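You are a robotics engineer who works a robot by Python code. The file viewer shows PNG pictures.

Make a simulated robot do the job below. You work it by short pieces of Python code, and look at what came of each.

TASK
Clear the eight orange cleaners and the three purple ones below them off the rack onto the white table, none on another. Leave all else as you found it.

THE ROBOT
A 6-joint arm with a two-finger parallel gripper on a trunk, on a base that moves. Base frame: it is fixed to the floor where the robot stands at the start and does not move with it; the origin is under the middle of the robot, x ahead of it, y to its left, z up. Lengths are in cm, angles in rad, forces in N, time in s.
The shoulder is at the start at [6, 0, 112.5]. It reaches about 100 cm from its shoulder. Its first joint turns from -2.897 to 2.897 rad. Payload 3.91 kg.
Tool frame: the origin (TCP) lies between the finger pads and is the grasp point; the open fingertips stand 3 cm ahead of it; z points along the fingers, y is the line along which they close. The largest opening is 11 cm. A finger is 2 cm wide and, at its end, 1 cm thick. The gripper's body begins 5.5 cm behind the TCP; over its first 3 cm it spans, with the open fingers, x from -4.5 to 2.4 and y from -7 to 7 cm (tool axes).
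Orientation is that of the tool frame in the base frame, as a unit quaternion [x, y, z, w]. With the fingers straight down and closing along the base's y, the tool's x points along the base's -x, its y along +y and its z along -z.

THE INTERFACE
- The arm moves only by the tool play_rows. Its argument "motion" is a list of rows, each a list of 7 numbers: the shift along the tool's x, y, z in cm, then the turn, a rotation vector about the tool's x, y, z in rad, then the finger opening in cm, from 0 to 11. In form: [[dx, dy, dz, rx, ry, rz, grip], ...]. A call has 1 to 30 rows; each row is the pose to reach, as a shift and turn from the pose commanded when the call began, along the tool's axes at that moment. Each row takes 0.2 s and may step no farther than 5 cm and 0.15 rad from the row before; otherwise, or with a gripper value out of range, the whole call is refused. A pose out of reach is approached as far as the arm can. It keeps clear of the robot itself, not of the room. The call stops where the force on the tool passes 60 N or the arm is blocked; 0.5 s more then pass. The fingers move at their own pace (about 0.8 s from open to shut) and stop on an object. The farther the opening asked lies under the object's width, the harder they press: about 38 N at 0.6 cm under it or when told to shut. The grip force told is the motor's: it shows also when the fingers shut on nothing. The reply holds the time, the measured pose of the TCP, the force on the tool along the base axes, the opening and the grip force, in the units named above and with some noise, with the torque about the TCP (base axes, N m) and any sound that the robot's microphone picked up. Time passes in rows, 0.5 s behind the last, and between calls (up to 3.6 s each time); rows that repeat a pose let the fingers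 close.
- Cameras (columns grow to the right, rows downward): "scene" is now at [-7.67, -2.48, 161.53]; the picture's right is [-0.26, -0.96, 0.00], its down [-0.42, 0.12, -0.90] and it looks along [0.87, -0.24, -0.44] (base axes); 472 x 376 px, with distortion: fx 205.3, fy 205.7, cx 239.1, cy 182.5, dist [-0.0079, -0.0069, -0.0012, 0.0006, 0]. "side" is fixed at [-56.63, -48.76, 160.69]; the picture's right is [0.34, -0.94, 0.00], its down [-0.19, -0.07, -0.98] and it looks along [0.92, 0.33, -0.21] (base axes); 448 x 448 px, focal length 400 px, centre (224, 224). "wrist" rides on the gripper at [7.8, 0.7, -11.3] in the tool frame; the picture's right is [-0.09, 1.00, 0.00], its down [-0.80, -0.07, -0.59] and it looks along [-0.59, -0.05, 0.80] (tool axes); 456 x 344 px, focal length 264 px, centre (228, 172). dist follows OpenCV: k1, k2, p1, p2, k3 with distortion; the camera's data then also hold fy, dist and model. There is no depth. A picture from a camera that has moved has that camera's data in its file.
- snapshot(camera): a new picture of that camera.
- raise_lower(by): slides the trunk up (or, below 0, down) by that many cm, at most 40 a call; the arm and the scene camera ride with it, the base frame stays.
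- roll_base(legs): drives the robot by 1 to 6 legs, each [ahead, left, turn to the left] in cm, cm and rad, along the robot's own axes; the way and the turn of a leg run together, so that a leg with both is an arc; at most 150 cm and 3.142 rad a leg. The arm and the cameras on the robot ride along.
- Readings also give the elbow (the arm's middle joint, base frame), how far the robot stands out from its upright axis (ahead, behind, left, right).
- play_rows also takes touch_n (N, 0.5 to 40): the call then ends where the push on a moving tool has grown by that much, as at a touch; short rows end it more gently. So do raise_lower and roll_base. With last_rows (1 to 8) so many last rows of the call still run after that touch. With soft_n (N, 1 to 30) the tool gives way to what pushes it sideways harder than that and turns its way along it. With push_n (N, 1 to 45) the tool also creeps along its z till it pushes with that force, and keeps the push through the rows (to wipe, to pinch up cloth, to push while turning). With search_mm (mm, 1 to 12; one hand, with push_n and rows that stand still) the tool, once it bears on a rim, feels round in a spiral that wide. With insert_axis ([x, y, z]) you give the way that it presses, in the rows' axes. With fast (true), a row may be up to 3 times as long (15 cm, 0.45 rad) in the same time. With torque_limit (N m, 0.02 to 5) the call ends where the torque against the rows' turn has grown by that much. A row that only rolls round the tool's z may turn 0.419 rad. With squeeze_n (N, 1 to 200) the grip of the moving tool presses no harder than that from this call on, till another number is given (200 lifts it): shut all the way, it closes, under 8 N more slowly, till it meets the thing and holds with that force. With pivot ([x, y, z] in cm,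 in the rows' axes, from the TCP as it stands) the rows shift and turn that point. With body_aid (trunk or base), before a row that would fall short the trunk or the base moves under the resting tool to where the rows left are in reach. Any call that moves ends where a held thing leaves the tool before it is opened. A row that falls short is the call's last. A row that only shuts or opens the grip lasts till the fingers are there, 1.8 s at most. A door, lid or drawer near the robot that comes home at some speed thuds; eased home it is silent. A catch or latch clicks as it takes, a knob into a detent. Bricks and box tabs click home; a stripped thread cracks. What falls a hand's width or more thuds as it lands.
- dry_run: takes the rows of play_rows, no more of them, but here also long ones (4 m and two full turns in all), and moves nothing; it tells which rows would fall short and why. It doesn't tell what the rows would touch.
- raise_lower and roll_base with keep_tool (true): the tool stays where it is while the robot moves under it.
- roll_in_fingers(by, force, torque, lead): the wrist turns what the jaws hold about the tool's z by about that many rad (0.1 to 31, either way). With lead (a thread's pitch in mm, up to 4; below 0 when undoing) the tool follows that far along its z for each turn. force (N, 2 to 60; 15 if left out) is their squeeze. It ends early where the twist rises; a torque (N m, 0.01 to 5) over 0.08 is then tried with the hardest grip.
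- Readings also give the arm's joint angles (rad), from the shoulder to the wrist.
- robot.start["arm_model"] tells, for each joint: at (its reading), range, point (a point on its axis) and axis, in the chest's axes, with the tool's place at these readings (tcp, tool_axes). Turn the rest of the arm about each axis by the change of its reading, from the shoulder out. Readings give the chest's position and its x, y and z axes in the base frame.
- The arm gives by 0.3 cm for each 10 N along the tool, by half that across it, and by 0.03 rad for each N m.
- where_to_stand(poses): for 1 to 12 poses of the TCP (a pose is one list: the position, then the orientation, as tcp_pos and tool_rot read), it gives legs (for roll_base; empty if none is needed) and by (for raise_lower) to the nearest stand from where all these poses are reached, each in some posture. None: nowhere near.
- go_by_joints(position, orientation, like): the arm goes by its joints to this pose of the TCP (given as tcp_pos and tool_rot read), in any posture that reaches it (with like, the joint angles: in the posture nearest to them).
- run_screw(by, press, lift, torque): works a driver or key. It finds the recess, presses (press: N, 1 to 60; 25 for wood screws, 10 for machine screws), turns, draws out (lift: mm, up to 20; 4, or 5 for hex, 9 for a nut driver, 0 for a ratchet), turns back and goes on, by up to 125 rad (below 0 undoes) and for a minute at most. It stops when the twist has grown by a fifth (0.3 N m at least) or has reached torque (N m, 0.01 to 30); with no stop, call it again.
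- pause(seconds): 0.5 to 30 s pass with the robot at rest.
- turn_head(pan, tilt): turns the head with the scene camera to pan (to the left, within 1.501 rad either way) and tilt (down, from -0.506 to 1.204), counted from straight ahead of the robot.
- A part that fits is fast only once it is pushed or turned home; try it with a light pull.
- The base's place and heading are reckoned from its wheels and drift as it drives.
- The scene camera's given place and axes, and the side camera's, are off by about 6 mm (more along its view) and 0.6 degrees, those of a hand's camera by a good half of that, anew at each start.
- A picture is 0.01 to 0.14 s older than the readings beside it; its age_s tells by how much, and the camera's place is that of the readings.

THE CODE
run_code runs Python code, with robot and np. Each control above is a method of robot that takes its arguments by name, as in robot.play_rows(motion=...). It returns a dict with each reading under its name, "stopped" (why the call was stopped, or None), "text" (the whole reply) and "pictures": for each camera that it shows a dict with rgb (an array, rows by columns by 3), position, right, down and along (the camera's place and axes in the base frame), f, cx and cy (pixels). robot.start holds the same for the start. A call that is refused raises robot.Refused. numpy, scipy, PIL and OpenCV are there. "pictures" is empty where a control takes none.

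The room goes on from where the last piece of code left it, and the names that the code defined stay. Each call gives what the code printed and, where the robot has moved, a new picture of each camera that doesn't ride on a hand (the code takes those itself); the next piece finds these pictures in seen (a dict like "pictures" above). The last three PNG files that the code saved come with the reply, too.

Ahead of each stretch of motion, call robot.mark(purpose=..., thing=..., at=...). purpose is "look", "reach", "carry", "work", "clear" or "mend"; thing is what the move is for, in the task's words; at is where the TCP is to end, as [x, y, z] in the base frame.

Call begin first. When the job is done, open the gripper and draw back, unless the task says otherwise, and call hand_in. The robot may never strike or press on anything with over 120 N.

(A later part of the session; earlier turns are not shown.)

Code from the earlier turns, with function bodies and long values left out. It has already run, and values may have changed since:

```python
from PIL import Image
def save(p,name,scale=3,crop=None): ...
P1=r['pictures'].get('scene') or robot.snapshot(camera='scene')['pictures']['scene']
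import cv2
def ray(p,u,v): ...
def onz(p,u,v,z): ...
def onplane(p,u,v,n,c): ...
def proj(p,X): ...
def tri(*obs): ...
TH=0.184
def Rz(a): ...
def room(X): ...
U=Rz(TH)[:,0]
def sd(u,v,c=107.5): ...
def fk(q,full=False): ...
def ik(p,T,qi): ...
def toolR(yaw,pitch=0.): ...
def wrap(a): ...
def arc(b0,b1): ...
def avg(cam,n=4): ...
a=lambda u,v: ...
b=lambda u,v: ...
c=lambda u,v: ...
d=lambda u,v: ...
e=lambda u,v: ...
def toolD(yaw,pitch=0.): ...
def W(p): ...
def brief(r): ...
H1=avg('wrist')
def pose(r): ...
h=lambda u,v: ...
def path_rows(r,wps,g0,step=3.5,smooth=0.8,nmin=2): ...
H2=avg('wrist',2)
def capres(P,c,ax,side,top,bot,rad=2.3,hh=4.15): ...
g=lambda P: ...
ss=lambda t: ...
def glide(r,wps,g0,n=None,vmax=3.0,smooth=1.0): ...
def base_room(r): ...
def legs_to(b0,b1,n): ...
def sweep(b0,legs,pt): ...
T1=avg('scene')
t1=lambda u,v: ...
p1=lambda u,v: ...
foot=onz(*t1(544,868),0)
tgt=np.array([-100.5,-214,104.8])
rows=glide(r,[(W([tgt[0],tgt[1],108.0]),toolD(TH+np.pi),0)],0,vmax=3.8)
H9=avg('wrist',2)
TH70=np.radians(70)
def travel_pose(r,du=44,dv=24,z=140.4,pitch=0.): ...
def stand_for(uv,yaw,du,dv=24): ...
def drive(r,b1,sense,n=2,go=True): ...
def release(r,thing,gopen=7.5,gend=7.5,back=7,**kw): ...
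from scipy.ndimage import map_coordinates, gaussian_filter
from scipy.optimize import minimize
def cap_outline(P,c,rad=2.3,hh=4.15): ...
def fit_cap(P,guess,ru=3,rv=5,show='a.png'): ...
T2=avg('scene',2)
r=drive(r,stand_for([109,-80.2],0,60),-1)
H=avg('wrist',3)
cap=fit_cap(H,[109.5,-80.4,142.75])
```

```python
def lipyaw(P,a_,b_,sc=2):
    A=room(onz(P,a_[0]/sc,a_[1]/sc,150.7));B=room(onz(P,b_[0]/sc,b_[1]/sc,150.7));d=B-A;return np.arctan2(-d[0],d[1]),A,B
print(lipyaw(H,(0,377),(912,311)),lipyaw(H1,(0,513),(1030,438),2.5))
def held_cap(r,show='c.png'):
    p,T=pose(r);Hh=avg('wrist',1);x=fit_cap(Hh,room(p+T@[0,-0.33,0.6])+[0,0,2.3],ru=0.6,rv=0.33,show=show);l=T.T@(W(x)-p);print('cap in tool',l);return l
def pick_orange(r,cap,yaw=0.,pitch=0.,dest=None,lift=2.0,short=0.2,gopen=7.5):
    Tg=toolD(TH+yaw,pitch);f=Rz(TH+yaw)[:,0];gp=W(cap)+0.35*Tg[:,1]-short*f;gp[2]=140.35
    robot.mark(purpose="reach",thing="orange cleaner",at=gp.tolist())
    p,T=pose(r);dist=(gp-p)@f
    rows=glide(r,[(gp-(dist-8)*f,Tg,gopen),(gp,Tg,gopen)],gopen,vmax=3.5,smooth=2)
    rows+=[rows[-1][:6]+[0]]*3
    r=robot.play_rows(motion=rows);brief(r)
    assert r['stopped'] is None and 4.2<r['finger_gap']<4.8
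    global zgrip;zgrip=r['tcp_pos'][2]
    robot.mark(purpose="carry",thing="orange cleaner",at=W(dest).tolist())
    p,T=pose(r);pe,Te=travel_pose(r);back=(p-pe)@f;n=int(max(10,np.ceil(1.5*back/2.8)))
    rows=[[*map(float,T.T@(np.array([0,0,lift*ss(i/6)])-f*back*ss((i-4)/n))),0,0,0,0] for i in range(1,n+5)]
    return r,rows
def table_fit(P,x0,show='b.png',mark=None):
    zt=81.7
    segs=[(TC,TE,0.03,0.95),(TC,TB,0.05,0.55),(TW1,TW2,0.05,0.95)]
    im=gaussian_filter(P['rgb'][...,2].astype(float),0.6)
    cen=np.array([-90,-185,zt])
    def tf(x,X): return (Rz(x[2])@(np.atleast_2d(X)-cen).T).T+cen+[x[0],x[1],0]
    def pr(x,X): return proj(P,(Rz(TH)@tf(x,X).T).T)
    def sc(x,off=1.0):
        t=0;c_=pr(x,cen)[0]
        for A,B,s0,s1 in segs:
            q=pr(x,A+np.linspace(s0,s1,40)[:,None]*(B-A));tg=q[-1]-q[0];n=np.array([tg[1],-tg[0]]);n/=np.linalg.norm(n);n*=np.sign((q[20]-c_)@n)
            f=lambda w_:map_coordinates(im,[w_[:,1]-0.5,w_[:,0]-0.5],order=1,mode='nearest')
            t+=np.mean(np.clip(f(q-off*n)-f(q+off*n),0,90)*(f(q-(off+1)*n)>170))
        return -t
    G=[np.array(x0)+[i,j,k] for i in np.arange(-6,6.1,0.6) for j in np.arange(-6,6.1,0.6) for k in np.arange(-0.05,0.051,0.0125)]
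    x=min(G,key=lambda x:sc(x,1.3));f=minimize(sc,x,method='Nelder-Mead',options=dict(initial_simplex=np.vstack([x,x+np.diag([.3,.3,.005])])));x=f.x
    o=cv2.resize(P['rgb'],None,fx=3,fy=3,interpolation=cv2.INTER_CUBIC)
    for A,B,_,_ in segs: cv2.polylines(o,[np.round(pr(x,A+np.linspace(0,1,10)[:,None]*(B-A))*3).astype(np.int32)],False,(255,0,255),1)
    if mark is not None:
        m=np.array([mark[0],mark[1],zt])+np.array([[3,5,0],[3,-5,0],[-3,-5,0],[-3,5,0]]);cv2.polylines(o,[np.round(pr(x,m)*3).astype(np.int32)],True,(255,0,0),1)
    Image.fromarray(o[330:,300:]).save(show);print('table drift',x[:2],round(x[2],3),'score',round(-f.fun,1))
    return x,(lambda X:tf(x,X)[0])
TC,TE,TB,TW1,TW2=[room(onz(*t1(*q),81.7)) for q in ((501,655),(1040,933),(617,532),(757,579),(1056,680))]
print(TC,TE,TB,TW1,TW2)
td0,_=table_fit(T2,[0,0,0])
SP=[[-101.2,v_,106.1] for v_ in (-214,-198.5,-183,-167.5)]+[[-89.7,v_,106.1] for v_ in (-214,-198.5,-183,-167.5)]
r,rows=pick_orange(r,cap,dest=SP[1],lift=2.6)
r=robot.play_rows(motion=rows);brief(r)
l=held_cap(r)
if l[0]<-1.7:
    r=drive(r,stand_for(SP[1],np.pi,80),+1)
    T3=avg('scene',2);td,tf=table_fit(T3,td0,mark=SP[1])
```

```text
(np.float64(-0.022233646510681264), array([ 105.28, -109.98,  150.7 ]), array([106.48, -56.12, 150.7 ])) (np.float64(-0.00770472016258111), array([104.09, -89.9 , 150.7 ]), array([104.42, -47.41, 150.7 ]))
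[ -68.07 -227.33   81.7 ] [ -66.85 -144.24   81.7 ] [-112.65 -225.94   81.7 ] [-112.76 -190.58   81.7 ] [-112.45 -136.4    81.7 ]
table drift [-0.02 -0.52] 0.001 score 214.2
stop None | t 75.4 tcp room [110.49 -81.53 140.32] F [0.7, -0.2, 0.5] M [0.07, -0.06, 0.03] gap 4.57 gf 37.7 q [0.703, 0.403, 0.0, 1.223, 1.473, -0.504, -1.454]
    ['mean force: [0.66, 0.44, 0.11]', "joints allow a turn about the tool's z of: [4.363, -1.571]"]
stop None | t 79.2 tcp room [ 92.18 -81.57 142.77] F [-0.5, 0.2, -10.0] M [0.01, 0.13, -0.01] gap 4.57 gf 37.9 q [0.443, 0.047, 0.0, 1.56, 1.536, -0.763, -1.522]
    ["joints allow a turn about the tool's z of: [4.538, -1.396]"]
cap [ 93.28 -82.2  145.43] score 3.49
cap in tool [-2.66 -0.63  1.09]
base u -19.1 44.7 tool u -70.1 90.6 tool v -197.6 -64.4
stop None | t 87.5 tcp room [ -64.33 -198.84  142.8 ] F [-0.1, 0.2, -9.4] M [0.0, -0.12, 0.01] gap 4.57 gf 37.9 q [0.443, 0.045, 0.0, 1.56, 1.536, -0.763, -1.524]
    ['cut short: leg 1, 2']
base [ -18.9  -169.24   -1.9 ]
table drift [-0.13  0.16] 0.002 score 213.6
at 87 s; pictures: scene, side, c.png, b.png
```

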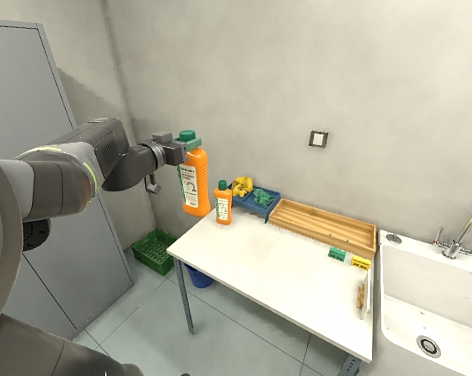

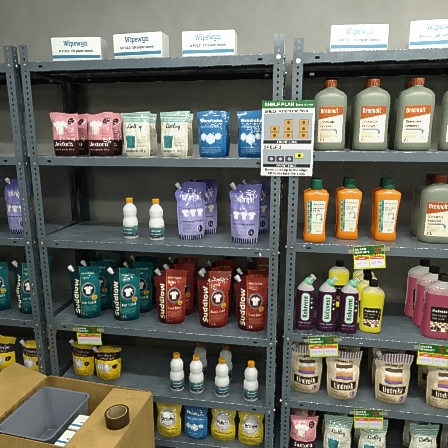

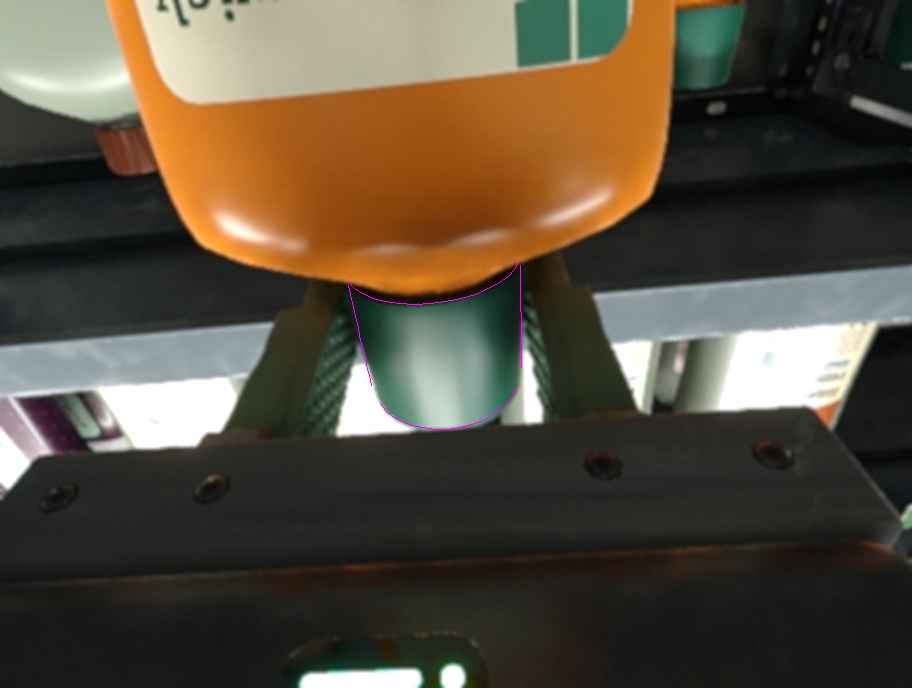

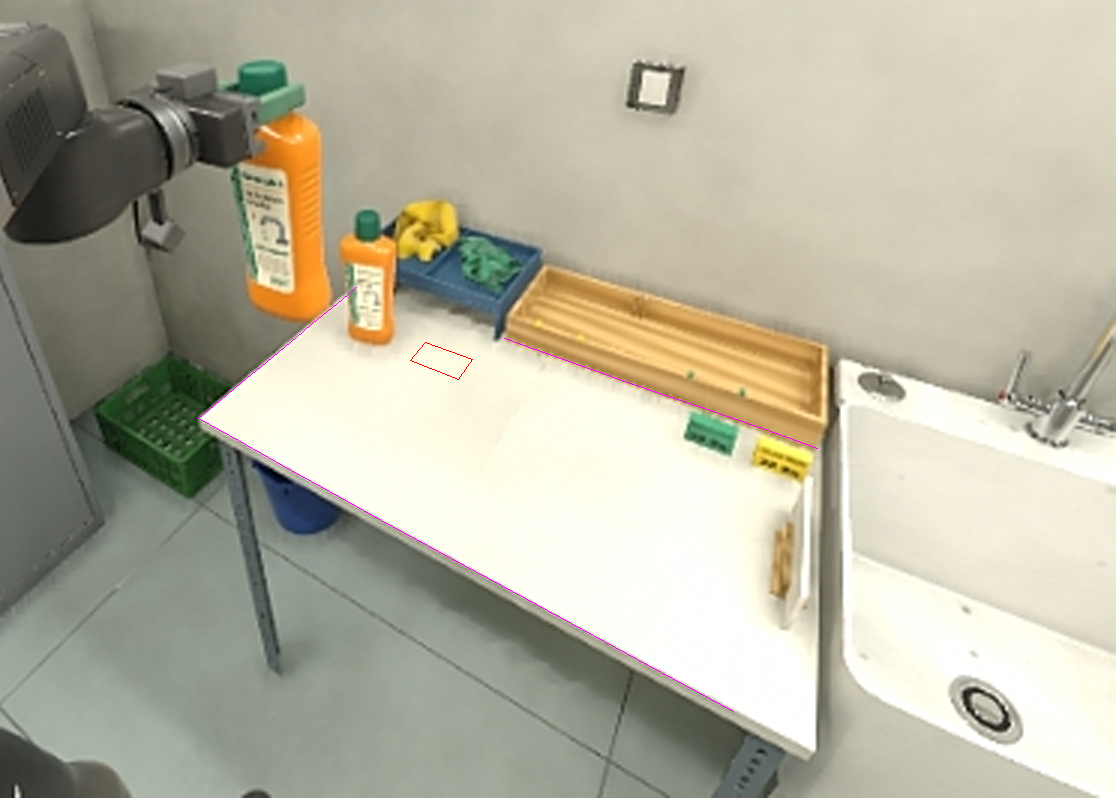

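```python
def place(r,spot,zset,thing,yaw=0.,pitch=0.,off=0.7,touch=8):
    ya=TH+np.pi+td[2]+yaw;Tg=toolD(ya,pitch);gp=W(tf([spot[0],spot[1],81.7]))-off*Rz(ya)[:,0];gp[2]=zset
    robot.mark(purpose="carry",thing=thing,at=gp.tolist())
    rows=glide(r,[(gp+[0,0,4],Tg,0),(gp+[0,0,0.9],Tg,0)],0,vmax=4.0,smooth=2)
    dr=robot.dry_run(motion=rows)['text'];assert 'every row' in dr,dr
    r=robot.play_rows(motion=rows);brief(r);assert r['stopped'] is None
    p,T=pose(r)
    r=robot.play_rows(motion=[[*map(float,T.T@[0,0,-0.3*i]),0,0,0,0] for i in range(1,10)],touch_n=touch);brief(r)
    assert r['stopped'] and abs(r['tcp_pos'][2]-zset)<0.8
    return r
def brief(r):
    print('stop',(r['stopped'] or '')[:60],'| t',r['time'],'tcp',room(r['tcp_pos']),'F',r['force'],'M',r['moment'],'gap',r['finger_gap'],'gf',r['grip_force'],'q',r['joint angles'])
    ex=[l for l in r['text'].split('\n') if l!=r['stopped'] and not l.startswith('joints allow') and l.split(':')[0] not in ('time','tcp_pos','tool_rot','force','moment','finger_gap','grip_force','joint angles','elbow','trunk travel left (down, up)','robot x, y, heading','stands out','chest position','chest axes','head pan, tilt')]
    if ex: print('   ',ex)
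    global last;last=r
r=place(r,SP[1],zgrip-34.2,"orange cleaner")
r=release(r,"orange cleaner")
T2=avg('scene',2);save(T2,'b.png',4,(150,150,432,376))
Y=np.radians(20)
robot.mark(purpose="reach",thing="orange cleaner",at=W([110.5,-51.3,140.4]).tolist())
r=drive(r,stand_for([110.5,-51.3],Y,62),-1)
H=avg('wrist',3);cap=fit_cap(H,[110.8,-51.5,142.7])
```

```text
stop  | t 92.4 tcp [-100.49 -198.34  106.95] F [-0.2, -0.6, -8.7] M [0.03, -0.13, 0.02] gap 4.56 gf 37.9 q [0.789, 1.162, 0.0, 0.962, 0.738, -0.698, -0.611]
stop stopped in row 6: the force on the tool changed by as much a | t 94.0 tcp [-100.47 -198.42  106.15] F [-0.3, 0.4, -4.5] M [0.07, -0.01, 0.04] gap 4.56 gf 38.0 q [0.787, 1.176, 0.0, 0.962, 0.728, -0.712, -0.599]
stop  | t 99.8 tcp [ -64.64 -199.68  140.46] F [-0.1, 0.4, -0.3] M [0.01, 0.0, 0.0] gap 7.48 gf 0.1 q [0.417, 0.096, 0.0, 1.58, 1.477, -0.808, -1.429]
base u -18.8 60.4 tool u -68.0 93.8 tool v -197.7 -51.1
stop  | t 107.3 tcp [ 94.98 -60.24 140.5 ] F [-1.1, -0.4, -0.6] M [0.0, 0.02, 0.0] gap 7.48 gf 0.1 q [0.419, 0.096, 0.0, 1.578, 1.477, -0.806, -1.429]
    ['cut short: leg 1, 2']
base [  60.38 -102.95    1.55]
cap [110.8  -51.16 142.72] score 7.52
at 107 s; pictures: scene, side, b.png, a.png
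```

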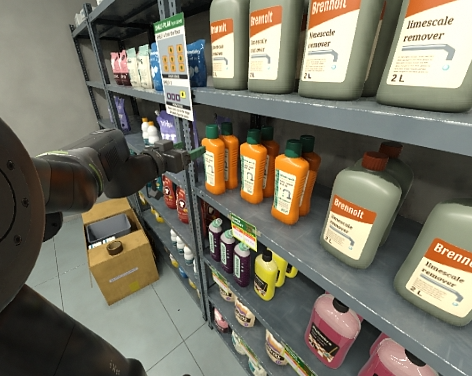

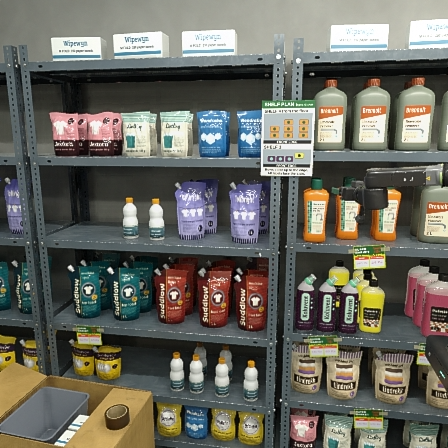

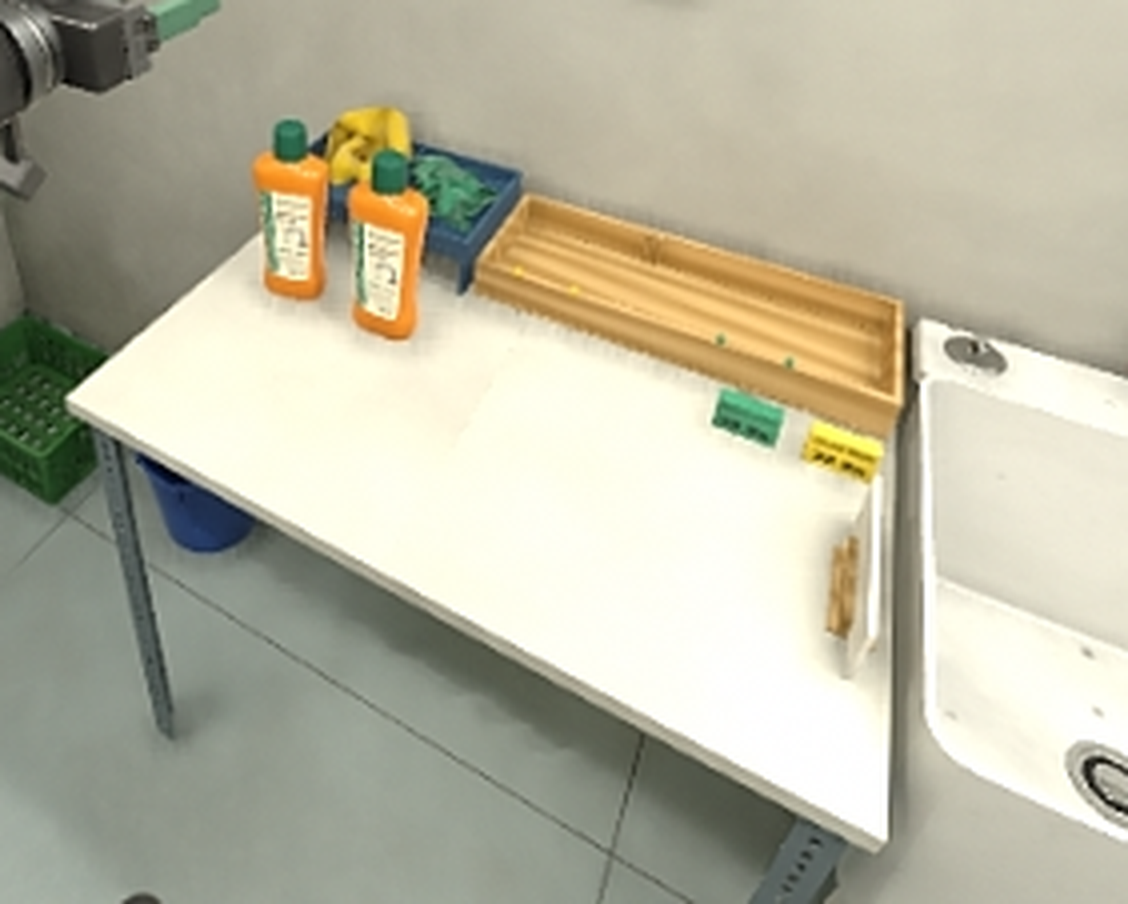

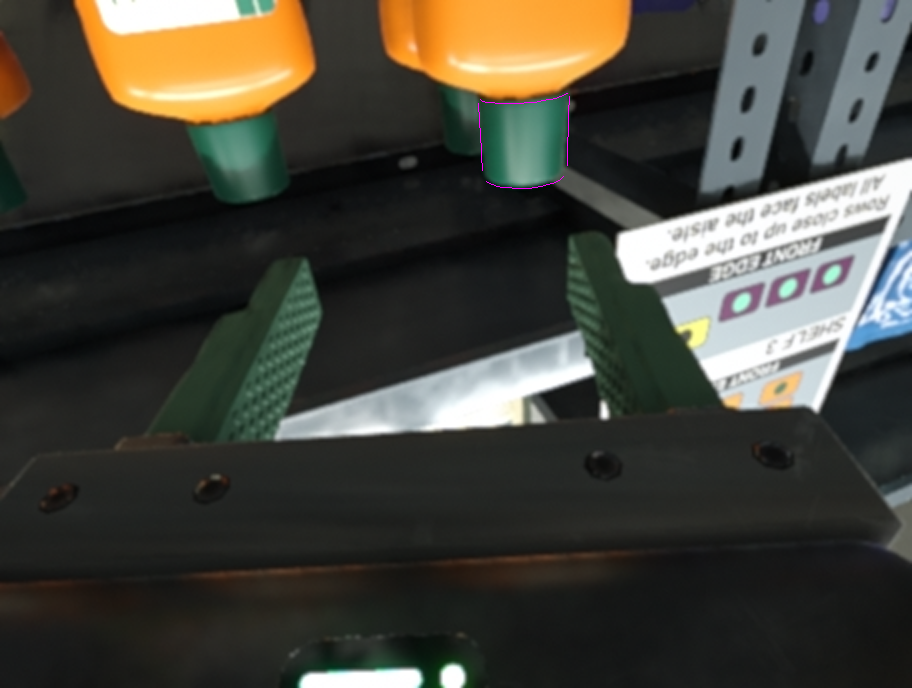

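```python
cc=room(onplane(H,619/2,233/2,U,105.5));print('card',cc,'post',room(onplane(H,703/2,170/2,U,106)),'lip',room(onplane(H,500/2,352/2,U,106)))
print('card lateral to approach line',(cc-cap)@Rz(Y)[:,1])
assert (cc-cap)@Rz(Y)[:,1]>3.3
r,rows=pick_orange(r,cap,yaw=Y,dest=SP[2],lift=1.7,gopen=7)
r=robot.play_rows(motion=rows);brief(r)
l=held_cap(r)
if l[0]<-1.7 and r['stopped'] is None:
    r=drive(r,stand_for(SP[2],np.pi+Y,76),+1)
    T3=avg('scene',2);td,tf=table_fit(T3,td,mark=SP[2])
```

```text
card [105.5  -48.33 144.8 ] post [106.   -43.33 142.67] lip [106.   -54.94 150.61]
card lateral to approach line 4.472532916259975
stop  | t 111.3 tcp [110.39 -50.72 140.33] F [-0.4, 1.1, 1.6] M [-0.17, 0.08, 0.0] gap 4.52 gf 37.8 q [0.628, 0.45, 0.0, 1.162, 1.501, -0.571, -1.494]
    ['mean force: [-0.74, 0.78, 0.86]']
stop  | t 115.3 tcp [ 93.59 -56.95 142.09] F [0.0, 0.7, -9.7] M [-0.03, 0.07, 0.02] gap 4.52 gf 37.9 q [0.36, 0.126, 0.0, 1.504, 1.522, -0.84, -1.494]
cap [ 94.92 -57.04 144.66] score 3.6
cap in tool [-2.57 -0.53  1.21]
base u -38.0 59.6 tool u -76.4 91.5 tool v -175.3 -41.3
Traceback (most recent call last):
  File "code26", line 9, in <module>
    r=drive(r,stand_for(SP[2],np.pi+Y,76),+1)
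  File "code23", line 13, in drive
    assert B[:,0].min()>-28 and B[:,0].max()<64 and Q[:,0].max()<97
           ^^^^^^^^^^^^^^^^^^^^^^^^^^^^^^^^^^^^^^^^^^^^^^^^^^^^^^^^
AssertionError
at 115 s; pictures: scene, side, c.png
```

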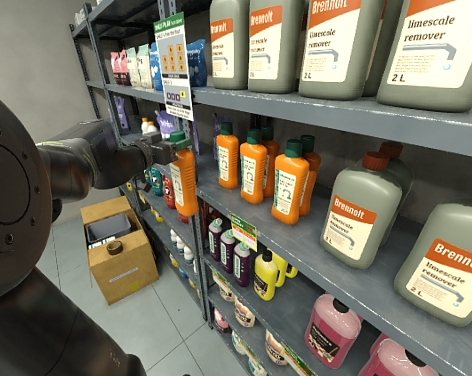

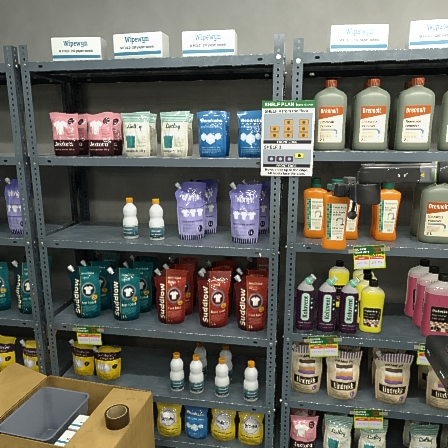

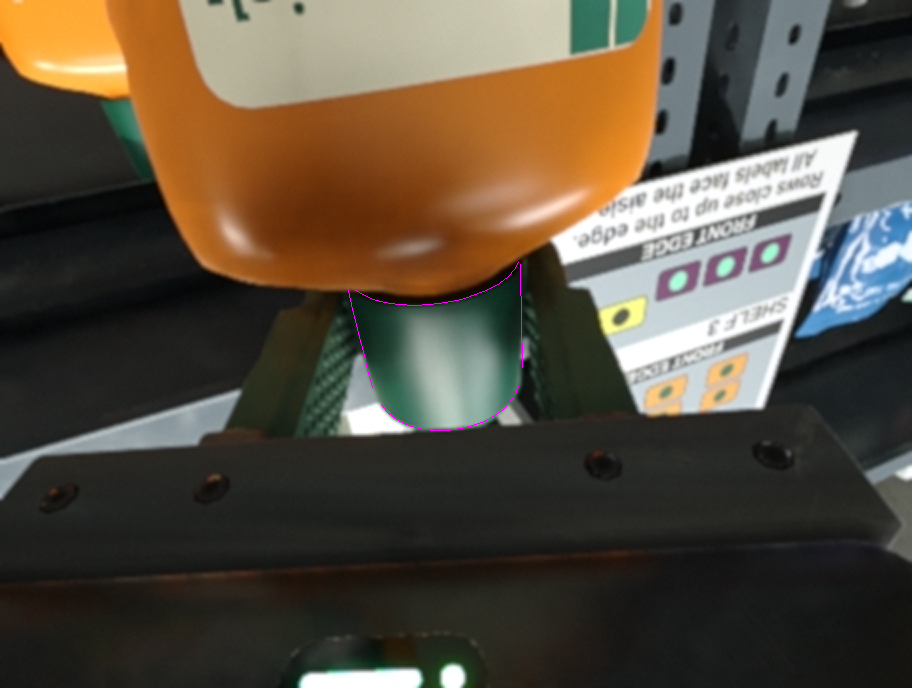

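```python
r=drive(r,stand_for(SP[2],np.pi,79,32),+1)
T3=avg('scene',2);td,tf=table_fit(T3,td,mark=SP[2])
```

```text
base u -20.1 59.6 tool u -68.8 91.7 tool v -178.4 -47.2
stop  | t 122.8 tcp [ -69.88 -173.43  142.09] F [0.1, 0.3, -9.8] M [0.04, -0.07, -0.02] gap 4.52 gf 37.9 q [0.36, 0.126, 0.0, 1.504, 1.522, -0.84, -1.494]
    ['cut short: leg 1, 2']
base [ -21.57 -143.53   -1.98]
table drift [ 0.53 -0.48] 0.01 score 210.3
at 123 s; pictures: scene, side, b.png
```

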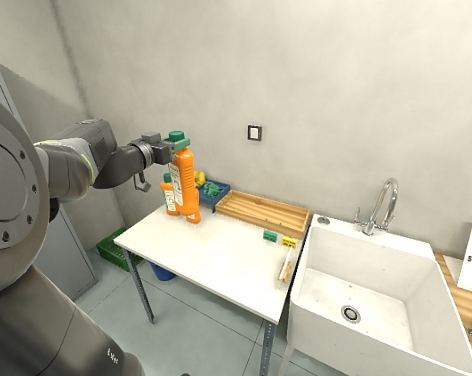

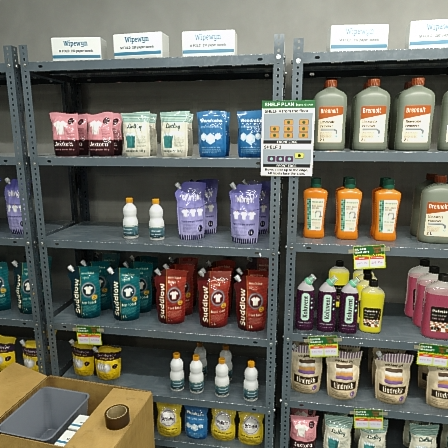

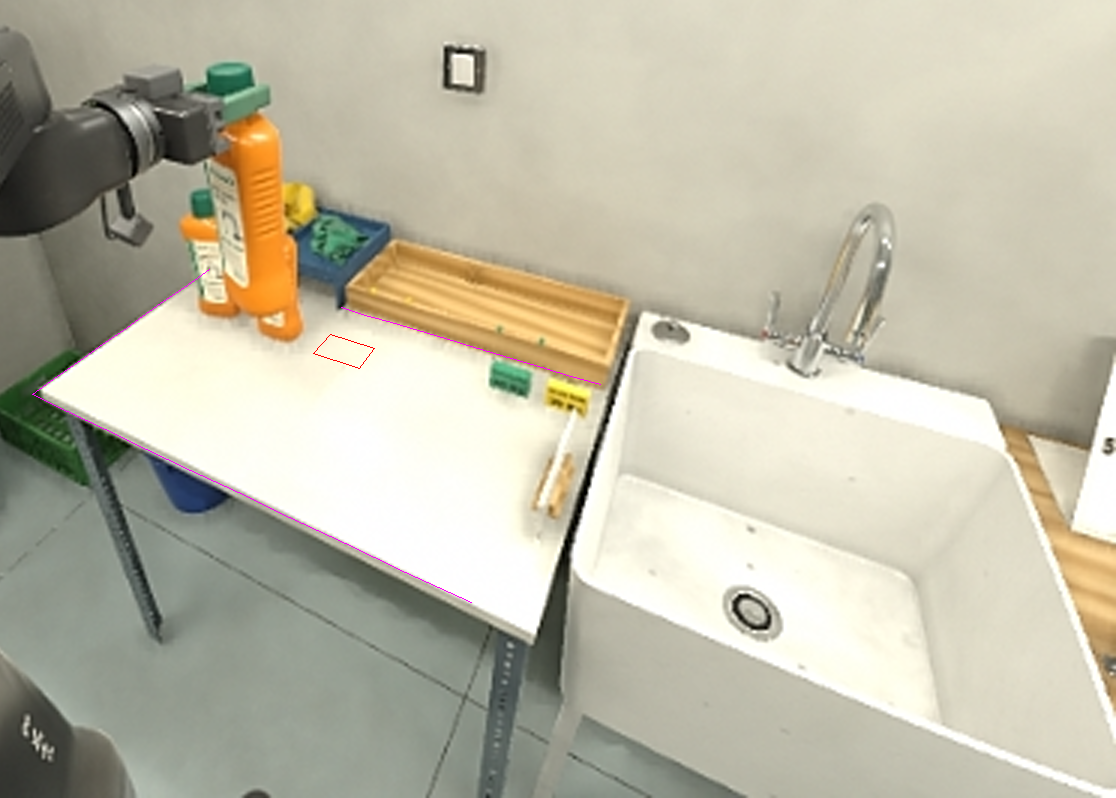

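```python
r=place(r,SP[2],zgrip-34.2,"orange cleaner",yaw=np.radians(16))
r=release(r,"orange cleaner")
T2=avg('scene',2);save(T2,'b.png',4,(90,140,372,366))
robot.mark(purpose="reach",thing="orange cleaner",at=W([117.3,-66,140.4]).tolist())
r=drive(r,stand_for([117.3,-65.5],0,67),-1)
H=avg('wrist',3);cap=fit_cap(H,[117.5,-66,142.7])
```

```text
stop  | t 127.1 tcp [ -99.86 -183.32  106.78] F [0.6, 0.0, -9.9] M [0.05, -0.11, 0.04] gap 4.52 gf 37.7 q [0.593, 1.162, 0.0, 1.018, 0.457, -0.663, -0.37]
stop stopped in row 5: the force on the tool changed by as much a | t 128.5 tcp [ -99.98 -183.47  106.33] F [1.2, -0.6, -5.6] M [0.09, -0.04, 0.0] gap 4.52 gf 38.0 q [0.593, 1.175, 0.0, 1.014, 0.454, -0.67, -0.368]
stop  | t 134.3 tcp [ -69.65 -169.91  140.39] F [-0.8, 0.3, -0.2] M [0.03, 0.01, 0.02] gap 7.49 gf 0.0 q [0.41, 0.094, 0.0, 1.583, 1.475, -0.817, -1.424]
base u -21.4 48.2 tool u -72.3 94.6 tool v -167.9 -46.7
stop  | t 142.3 tcp [ 95.13 -64.9  140.52] F [-0.8, -0.9, -0.7] M [-0.02, 0.03, 0.0] gap 7.49 gf 0.1 q [0.41, 0.096, 0.0, 1.583, 1.475, -0.817, -1.422]
    ['cut short: leg 1, 2']
base [ 48.92 -94.36   1.22]
cap [119.14 -67.09 142.87] score 7.68
at 142 s; pictures: scene, side, b.png, a.png
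```

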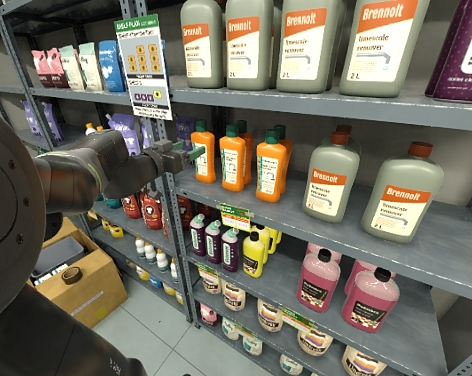

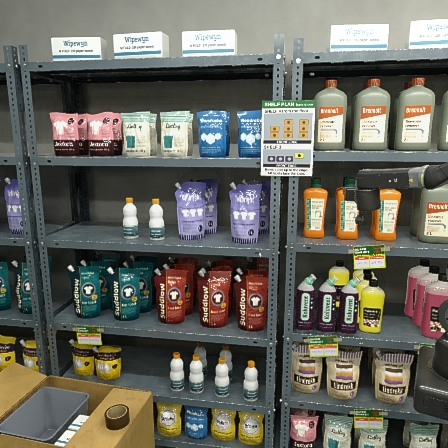

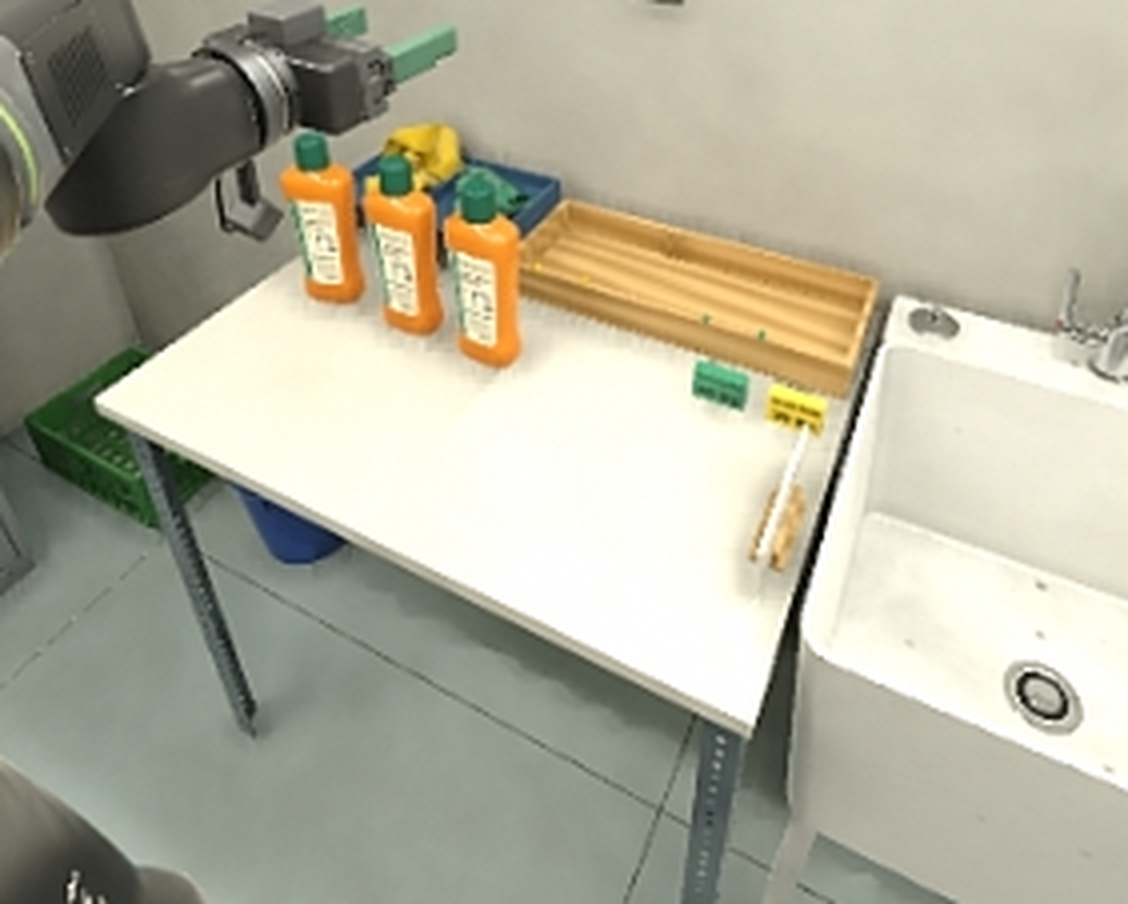

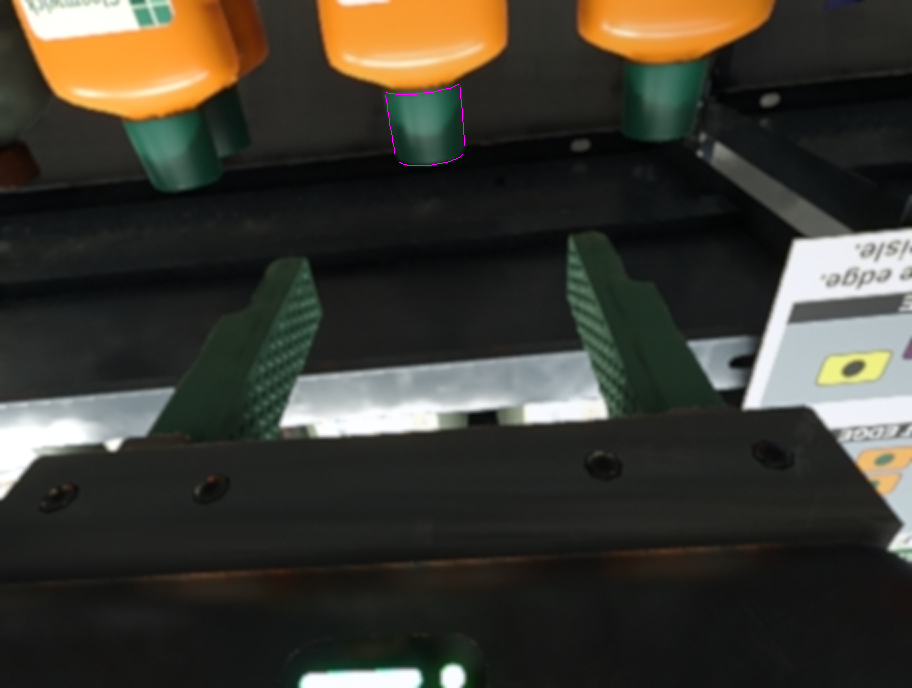

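```python
def settle(H,cap,z=142.68,k=0.6):
    o=room(H['position']);f=(z-o[2])/(cap[2]-o[2]);return o+(cap-o)*(1+k*(f-1))
cap=settle(H,cap);ly=lipyaw(H,(0,402),(750,336));print(cap,ly)
r,rows=pick_orange(r,cap,yaw=-0.02,dest=SP[3],lift=2.0)
SDm=avg('side',3);rm=r;SCm=avg('scene',2)
r=robot.play_rows(motion=rows);brief(r)
l=held_cap(r)
if l[0]<-1.7 and r['stopped'] is None:
    r=drive(r,stand_for(SP[3],np.pi,80),+1)
    T3=avg('scene',2);td,tf=table_fit(T3,td,mark=SP[3])
save(SDm,'a.png',9,(320,140,448,230))
```

```text
[118.75 -67.06 142.76] (np.float64(-0.029564277121027934), array([106.12, -92.32, 150.7 ]), array([107.37, -49.93, 150.7 ]))
stop  | t 146.6 tcp [118.82 -66.58 140.2 ] F [-0.1, 2.5, 0.1] M [0.02, -0.04, 0.0] gap 4.58 gf 38.6 q [0.766, 0.508, 0.0, 1.086, 1.518, -0.469, -1.518]
    ['mean force: [0.39, 1.94, 0.17]']
stop  | t 150.9 tcp [ 95.07 -66.29 142.39] F [-0.3, -0.1, -9.7] M [0.0, 0.06, -0.02] gap 4.58 gf 38.7 q [0.436, 0.056, 0.0, 1.564, 1.522, -0.801, -1.506]
cap [ 95.93 -66.92 145.53] score 2.68
cap in tool [-3.14 -0.63  0.88]
base u -19.1 48.2 tool u -68.4 93.6 tool v -166.2 -45.6
stop  | t 186.5 tcp [ -63.84 -167.79  142.41] F [0.1, 0.4, -8.8] M [0.03, -0.04, 0.01] gap 4.58 gf 37.7 q [0.438, 0.054, 0.0, 1.564, 1.524, -0.799, -1.508]
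    ['cut short: leg 1, 2']
base [ -18.15 -138.81   -1.91]
table drift [0.97 0.42] -0.01 score 218.0
at 186 s; pictures: scene, side, c.png, b.png, a.png
```

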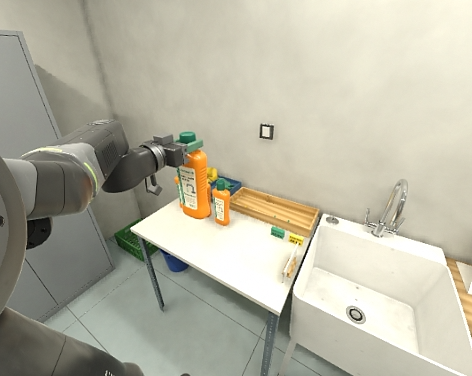

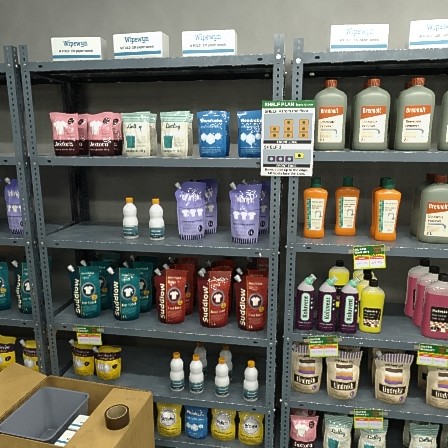

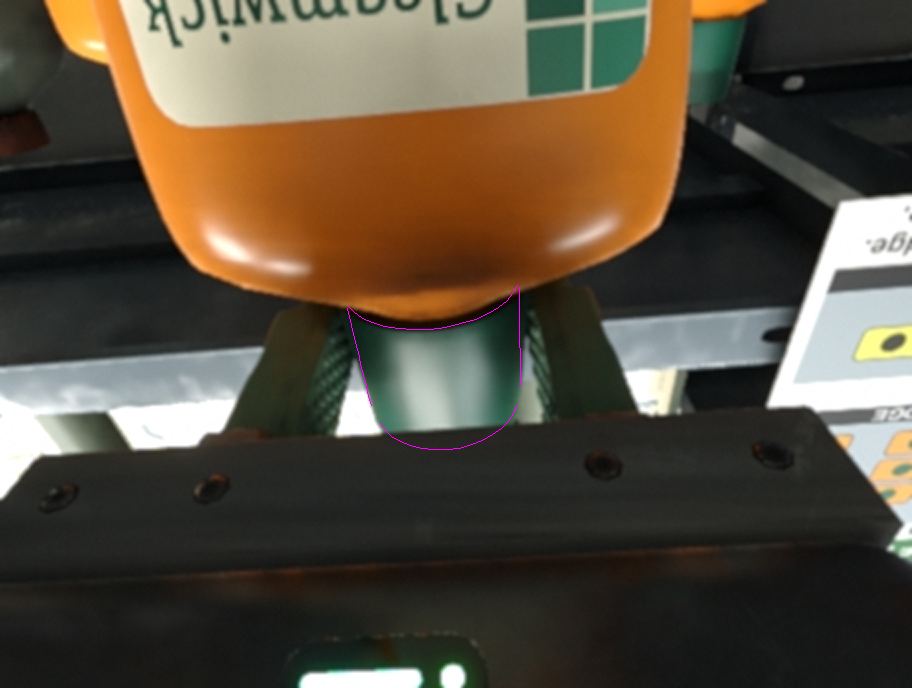

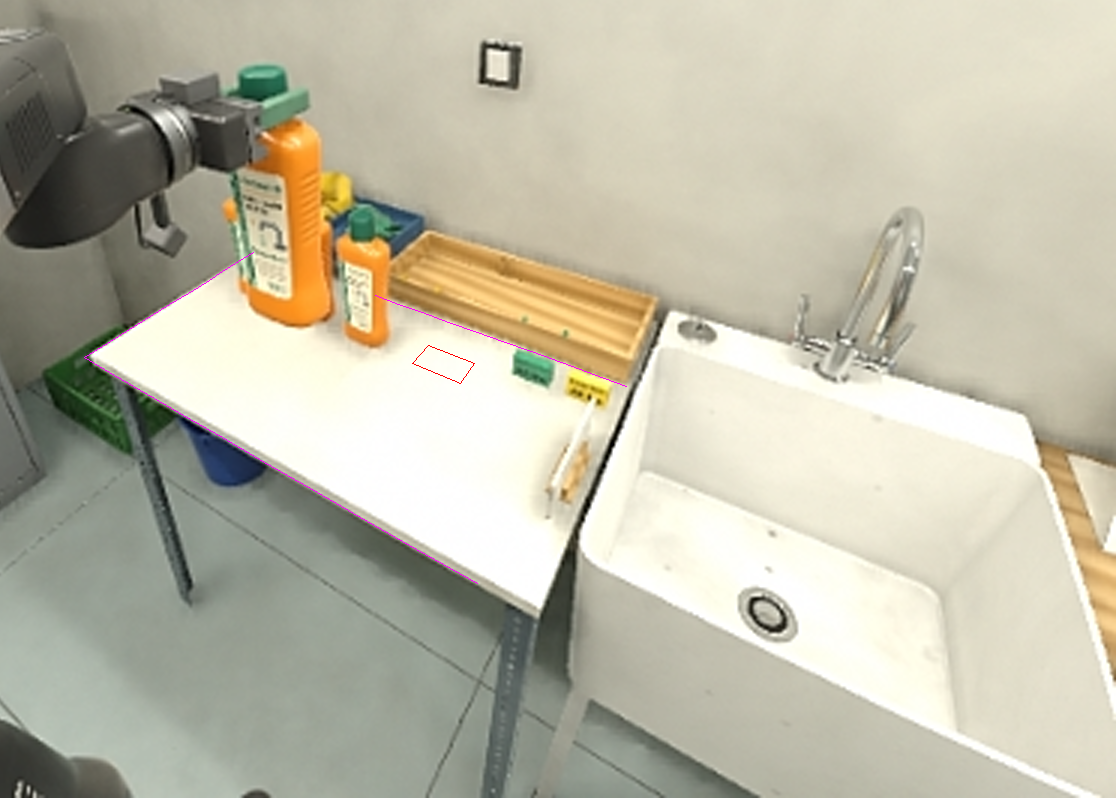

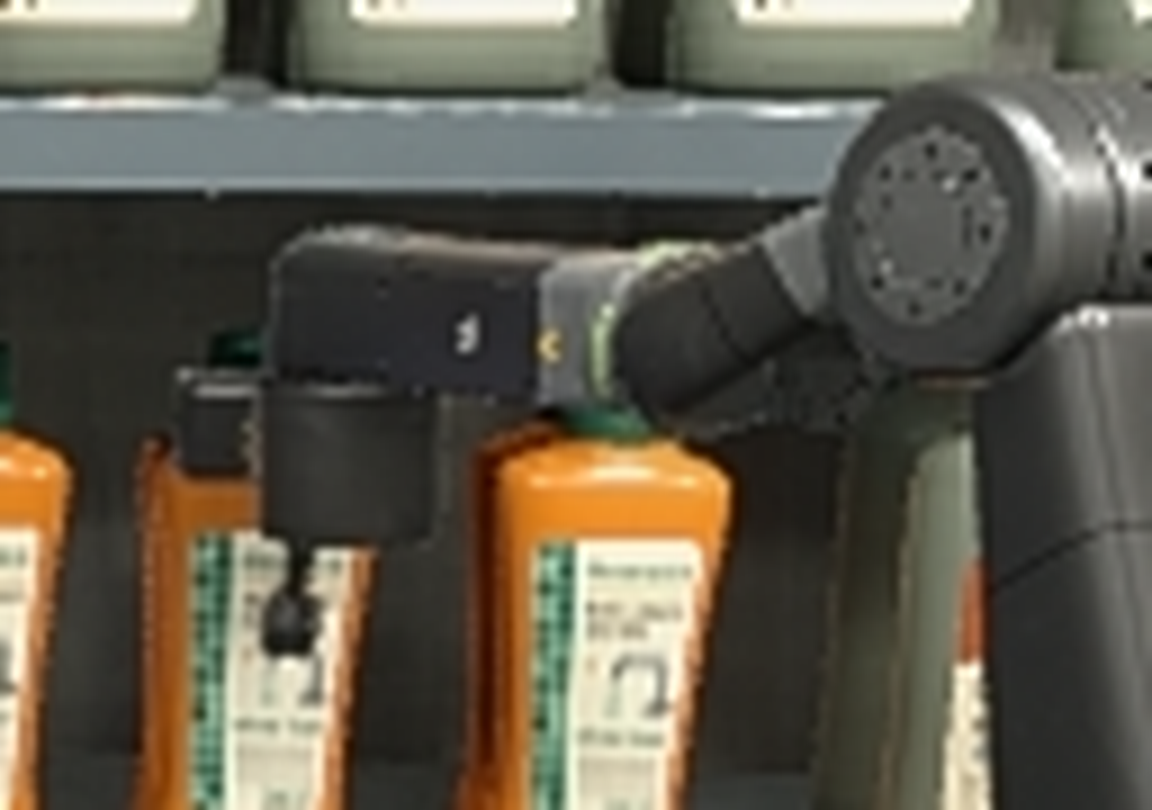

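```python
r=place(r,SP[3],zgrip-34.15,"orange cleaner")
r=release(r,"orange cleaner")
T2=avg('scene',2);save(T2,'b.png',4,(90,140,372,366))
Y=np.radians(15)
robot.mark(purpose="reach",thing="orange cleaner",at=W([119,-52.5,140.4]).tolist())
r=drive(r,stand_for([119,-52.3],Y,71),-1)
H=avg('wrist',3);cap=fit_cap(H,[119,-52.5,142.7]);cap=settle(H,cap);print(cap)
```

```text
stop  | t 191.3 tcp [ -99.14 -167.4   107.03] F [0.2, 0.2, -9.6] M [-0.01, -0.08, 0.04] gap 4.58 gf 38.3 q [0.787, 1.152, 0.0, 0.993, 0.731, -0.723, -0.595]
stop stopped in row 6: the force on the tool changed by as much a | t 193.0 tcp [ -99.27 -167.39  106.14] F [0.6, -1.5, -6.2] M [0.02, -0.02, 0.0] gap 4.58 gf 37.4 q [0.789, 1.168, 0.0, 0.99, 0.721, -0.73, -0.583]
stop  | t 198.3 tcp [ -64.05 -168.92  140.47] F [-0.2, -0.7, 0.3] M [0.03, 0.0, -0.02] gap 7.5 gf 0.1 q [0.419, 0.091, 0.0, 1.587, 1.471, -0.805, -1.426]
base u -17.9 56.1 tool u -66.4 93.2 tool v -167.1 -46.5
stop  | t 205.9 tcp [ 94.34 -59.42 140.47] F [-0.1, -0.6, -0.2] M [-0.01, 0.0, -0.02] gap 7.5 gf 0.1 q [0.419, 0.091, 0.0, 1.587, 1.47, -0.803, -1.426]
    ['cut short: leg 1, 2']
base [ 56.43 -99.48   1.47]
cap [120.83 -50.83 143.02] score 7.35
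[120.11 -51.03 142.81]
at 206 s; pictures: scene, side, b.png, a.png
```

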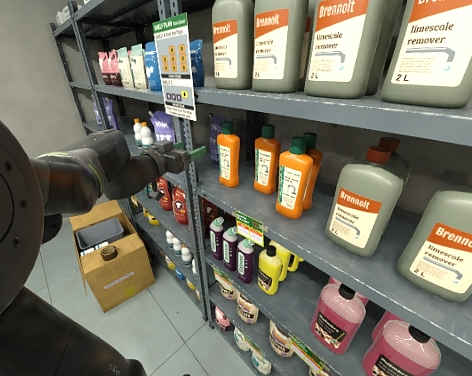

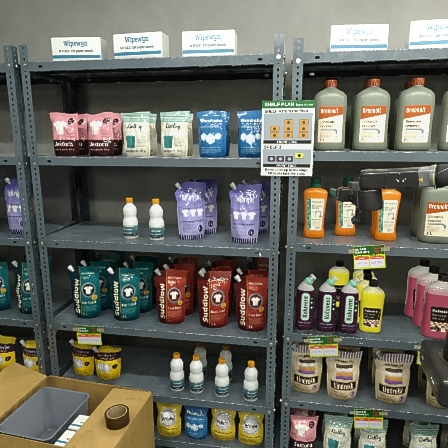

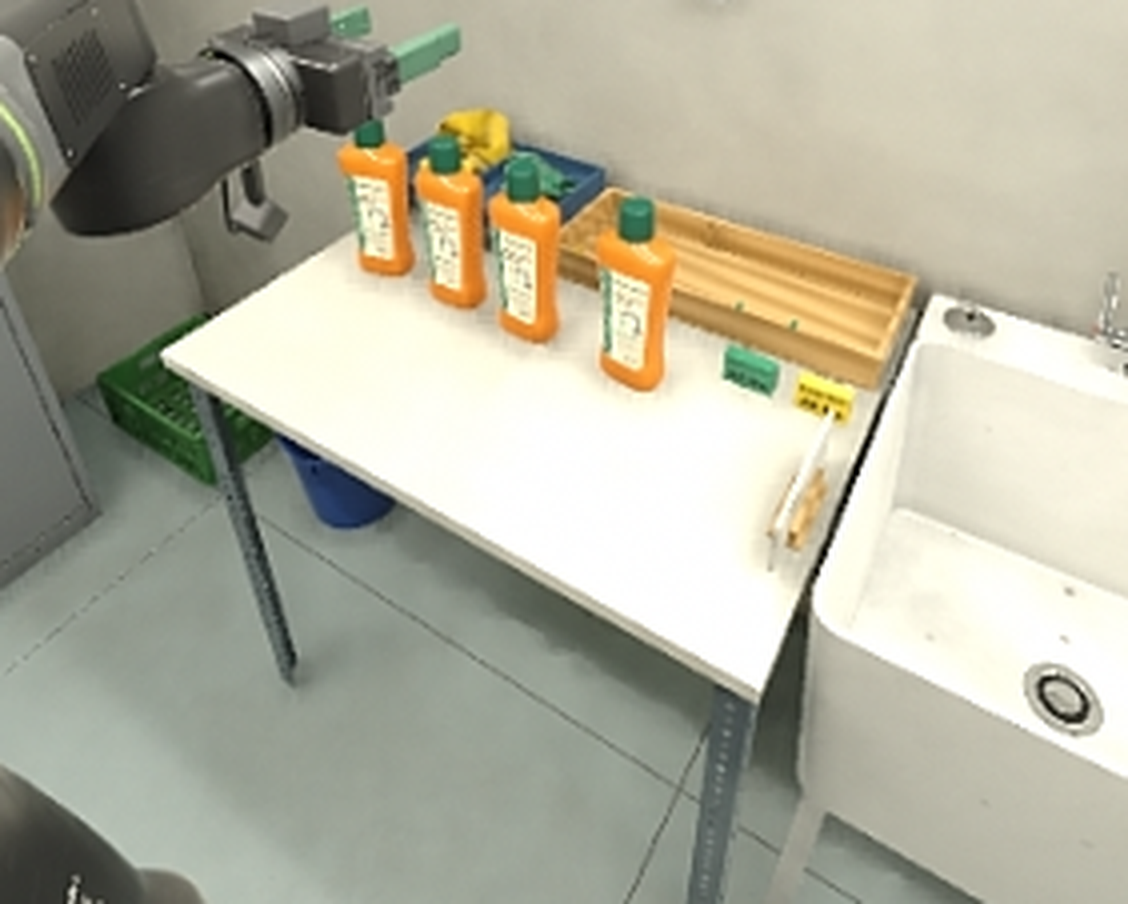

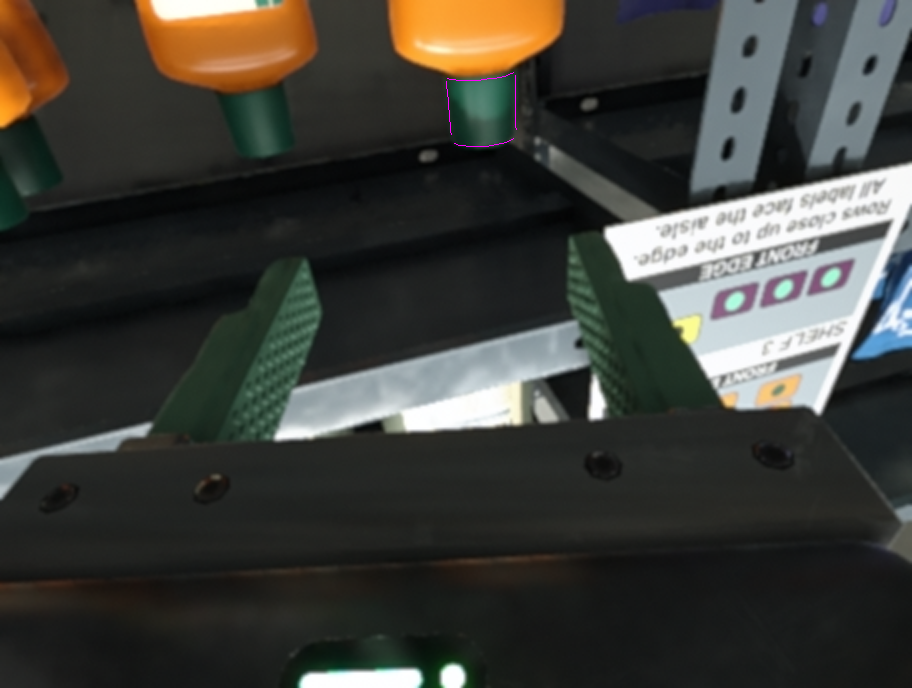

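```python
def behind(ly,X): return (X-ly[1])@Rz(ly[0])[:,0]
ly=lipyaw(H,(0,457),(570,322));print(ly,behind(ly,cap))
cc=room(onz(H,604/2,227/2,144.8));print('card',cc,(cc-cap)@Rz(Y)[:,1])
assert (cc-cap)@Rz(Y)[:,1]>4
sh=float(np.clip(0.3+0.5*(behind(ly,cap)-11.5),0.3,1.3));print(sh)
r,rows=pick_orange(r,cap,yaw=Y,dest=SP[4],lift=1.7,short=sh,gopen=7)
r=robot.play_rows(motion=rows);brief(r)
l=held_cap(r)
if l[0]<-1.7 and r['stopped'] is None:
    r=drive(r,stand_for(SP[4],np.pi,72,32),+1)
    T3=avg('scene',2);td,tf=table_fit(T3,td,mark=SP[4])
```

```text
(np.float64(-0.021227992016597967), array([106.67, -80.88, 150.7 ]), array([107.33, -49.91, 150.7 ])) 12.798110257903575
card [107.08 -48.33 144.8 ] 5.98898294953866
0.9490551289517877
stop  | t 211.1 tcp [119.14 -51.03 140.21] F [0.0, 2.5, 0.1] M [0.14, -0.16, 0.06] gap 4.56 gf 38.1 q [0.752, 0.588, 0.0, 0.962, 1.618, -0.457, -1.618]
    ['mean force: [-0.17, 0.84, 1.08]']
stop  | t 215.3 tcp [ 93.68 -57.8  142.1 ] F [0.8, 0.2, -9.4] M [0.0, 0.03, 0.01] gap 4.56 gf 37.7 q [0.394, 0.096, 0.0, 1.534, 1.52, -0.815, -1.491]
cap [ 94.57 -58.19 145.02] score 2.17
cap in tool [-2.92 -0.6   0.75]
base u -15.6 55.5 tool u -67.1 91.7 tool v -207.6 -51.2
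stop  | t 226.3 tcp [ -61.99 -207.15  142.14] F [-0.1, 0.6, -9.4] M [0.02, -0.01, 0.02] gap 4.55 gf 37.6 q [0.396, 0.096, 0.0, 1.534, 1.518, -0.815, -1.491]
    ['cut short: leg 1, 2']
base [ -16.04 -175.55   -1.91]
table drift [-0.4   2.41] -0.023 score 171.2
at 226 s; pictures: scene, side, c.png, b.png
```

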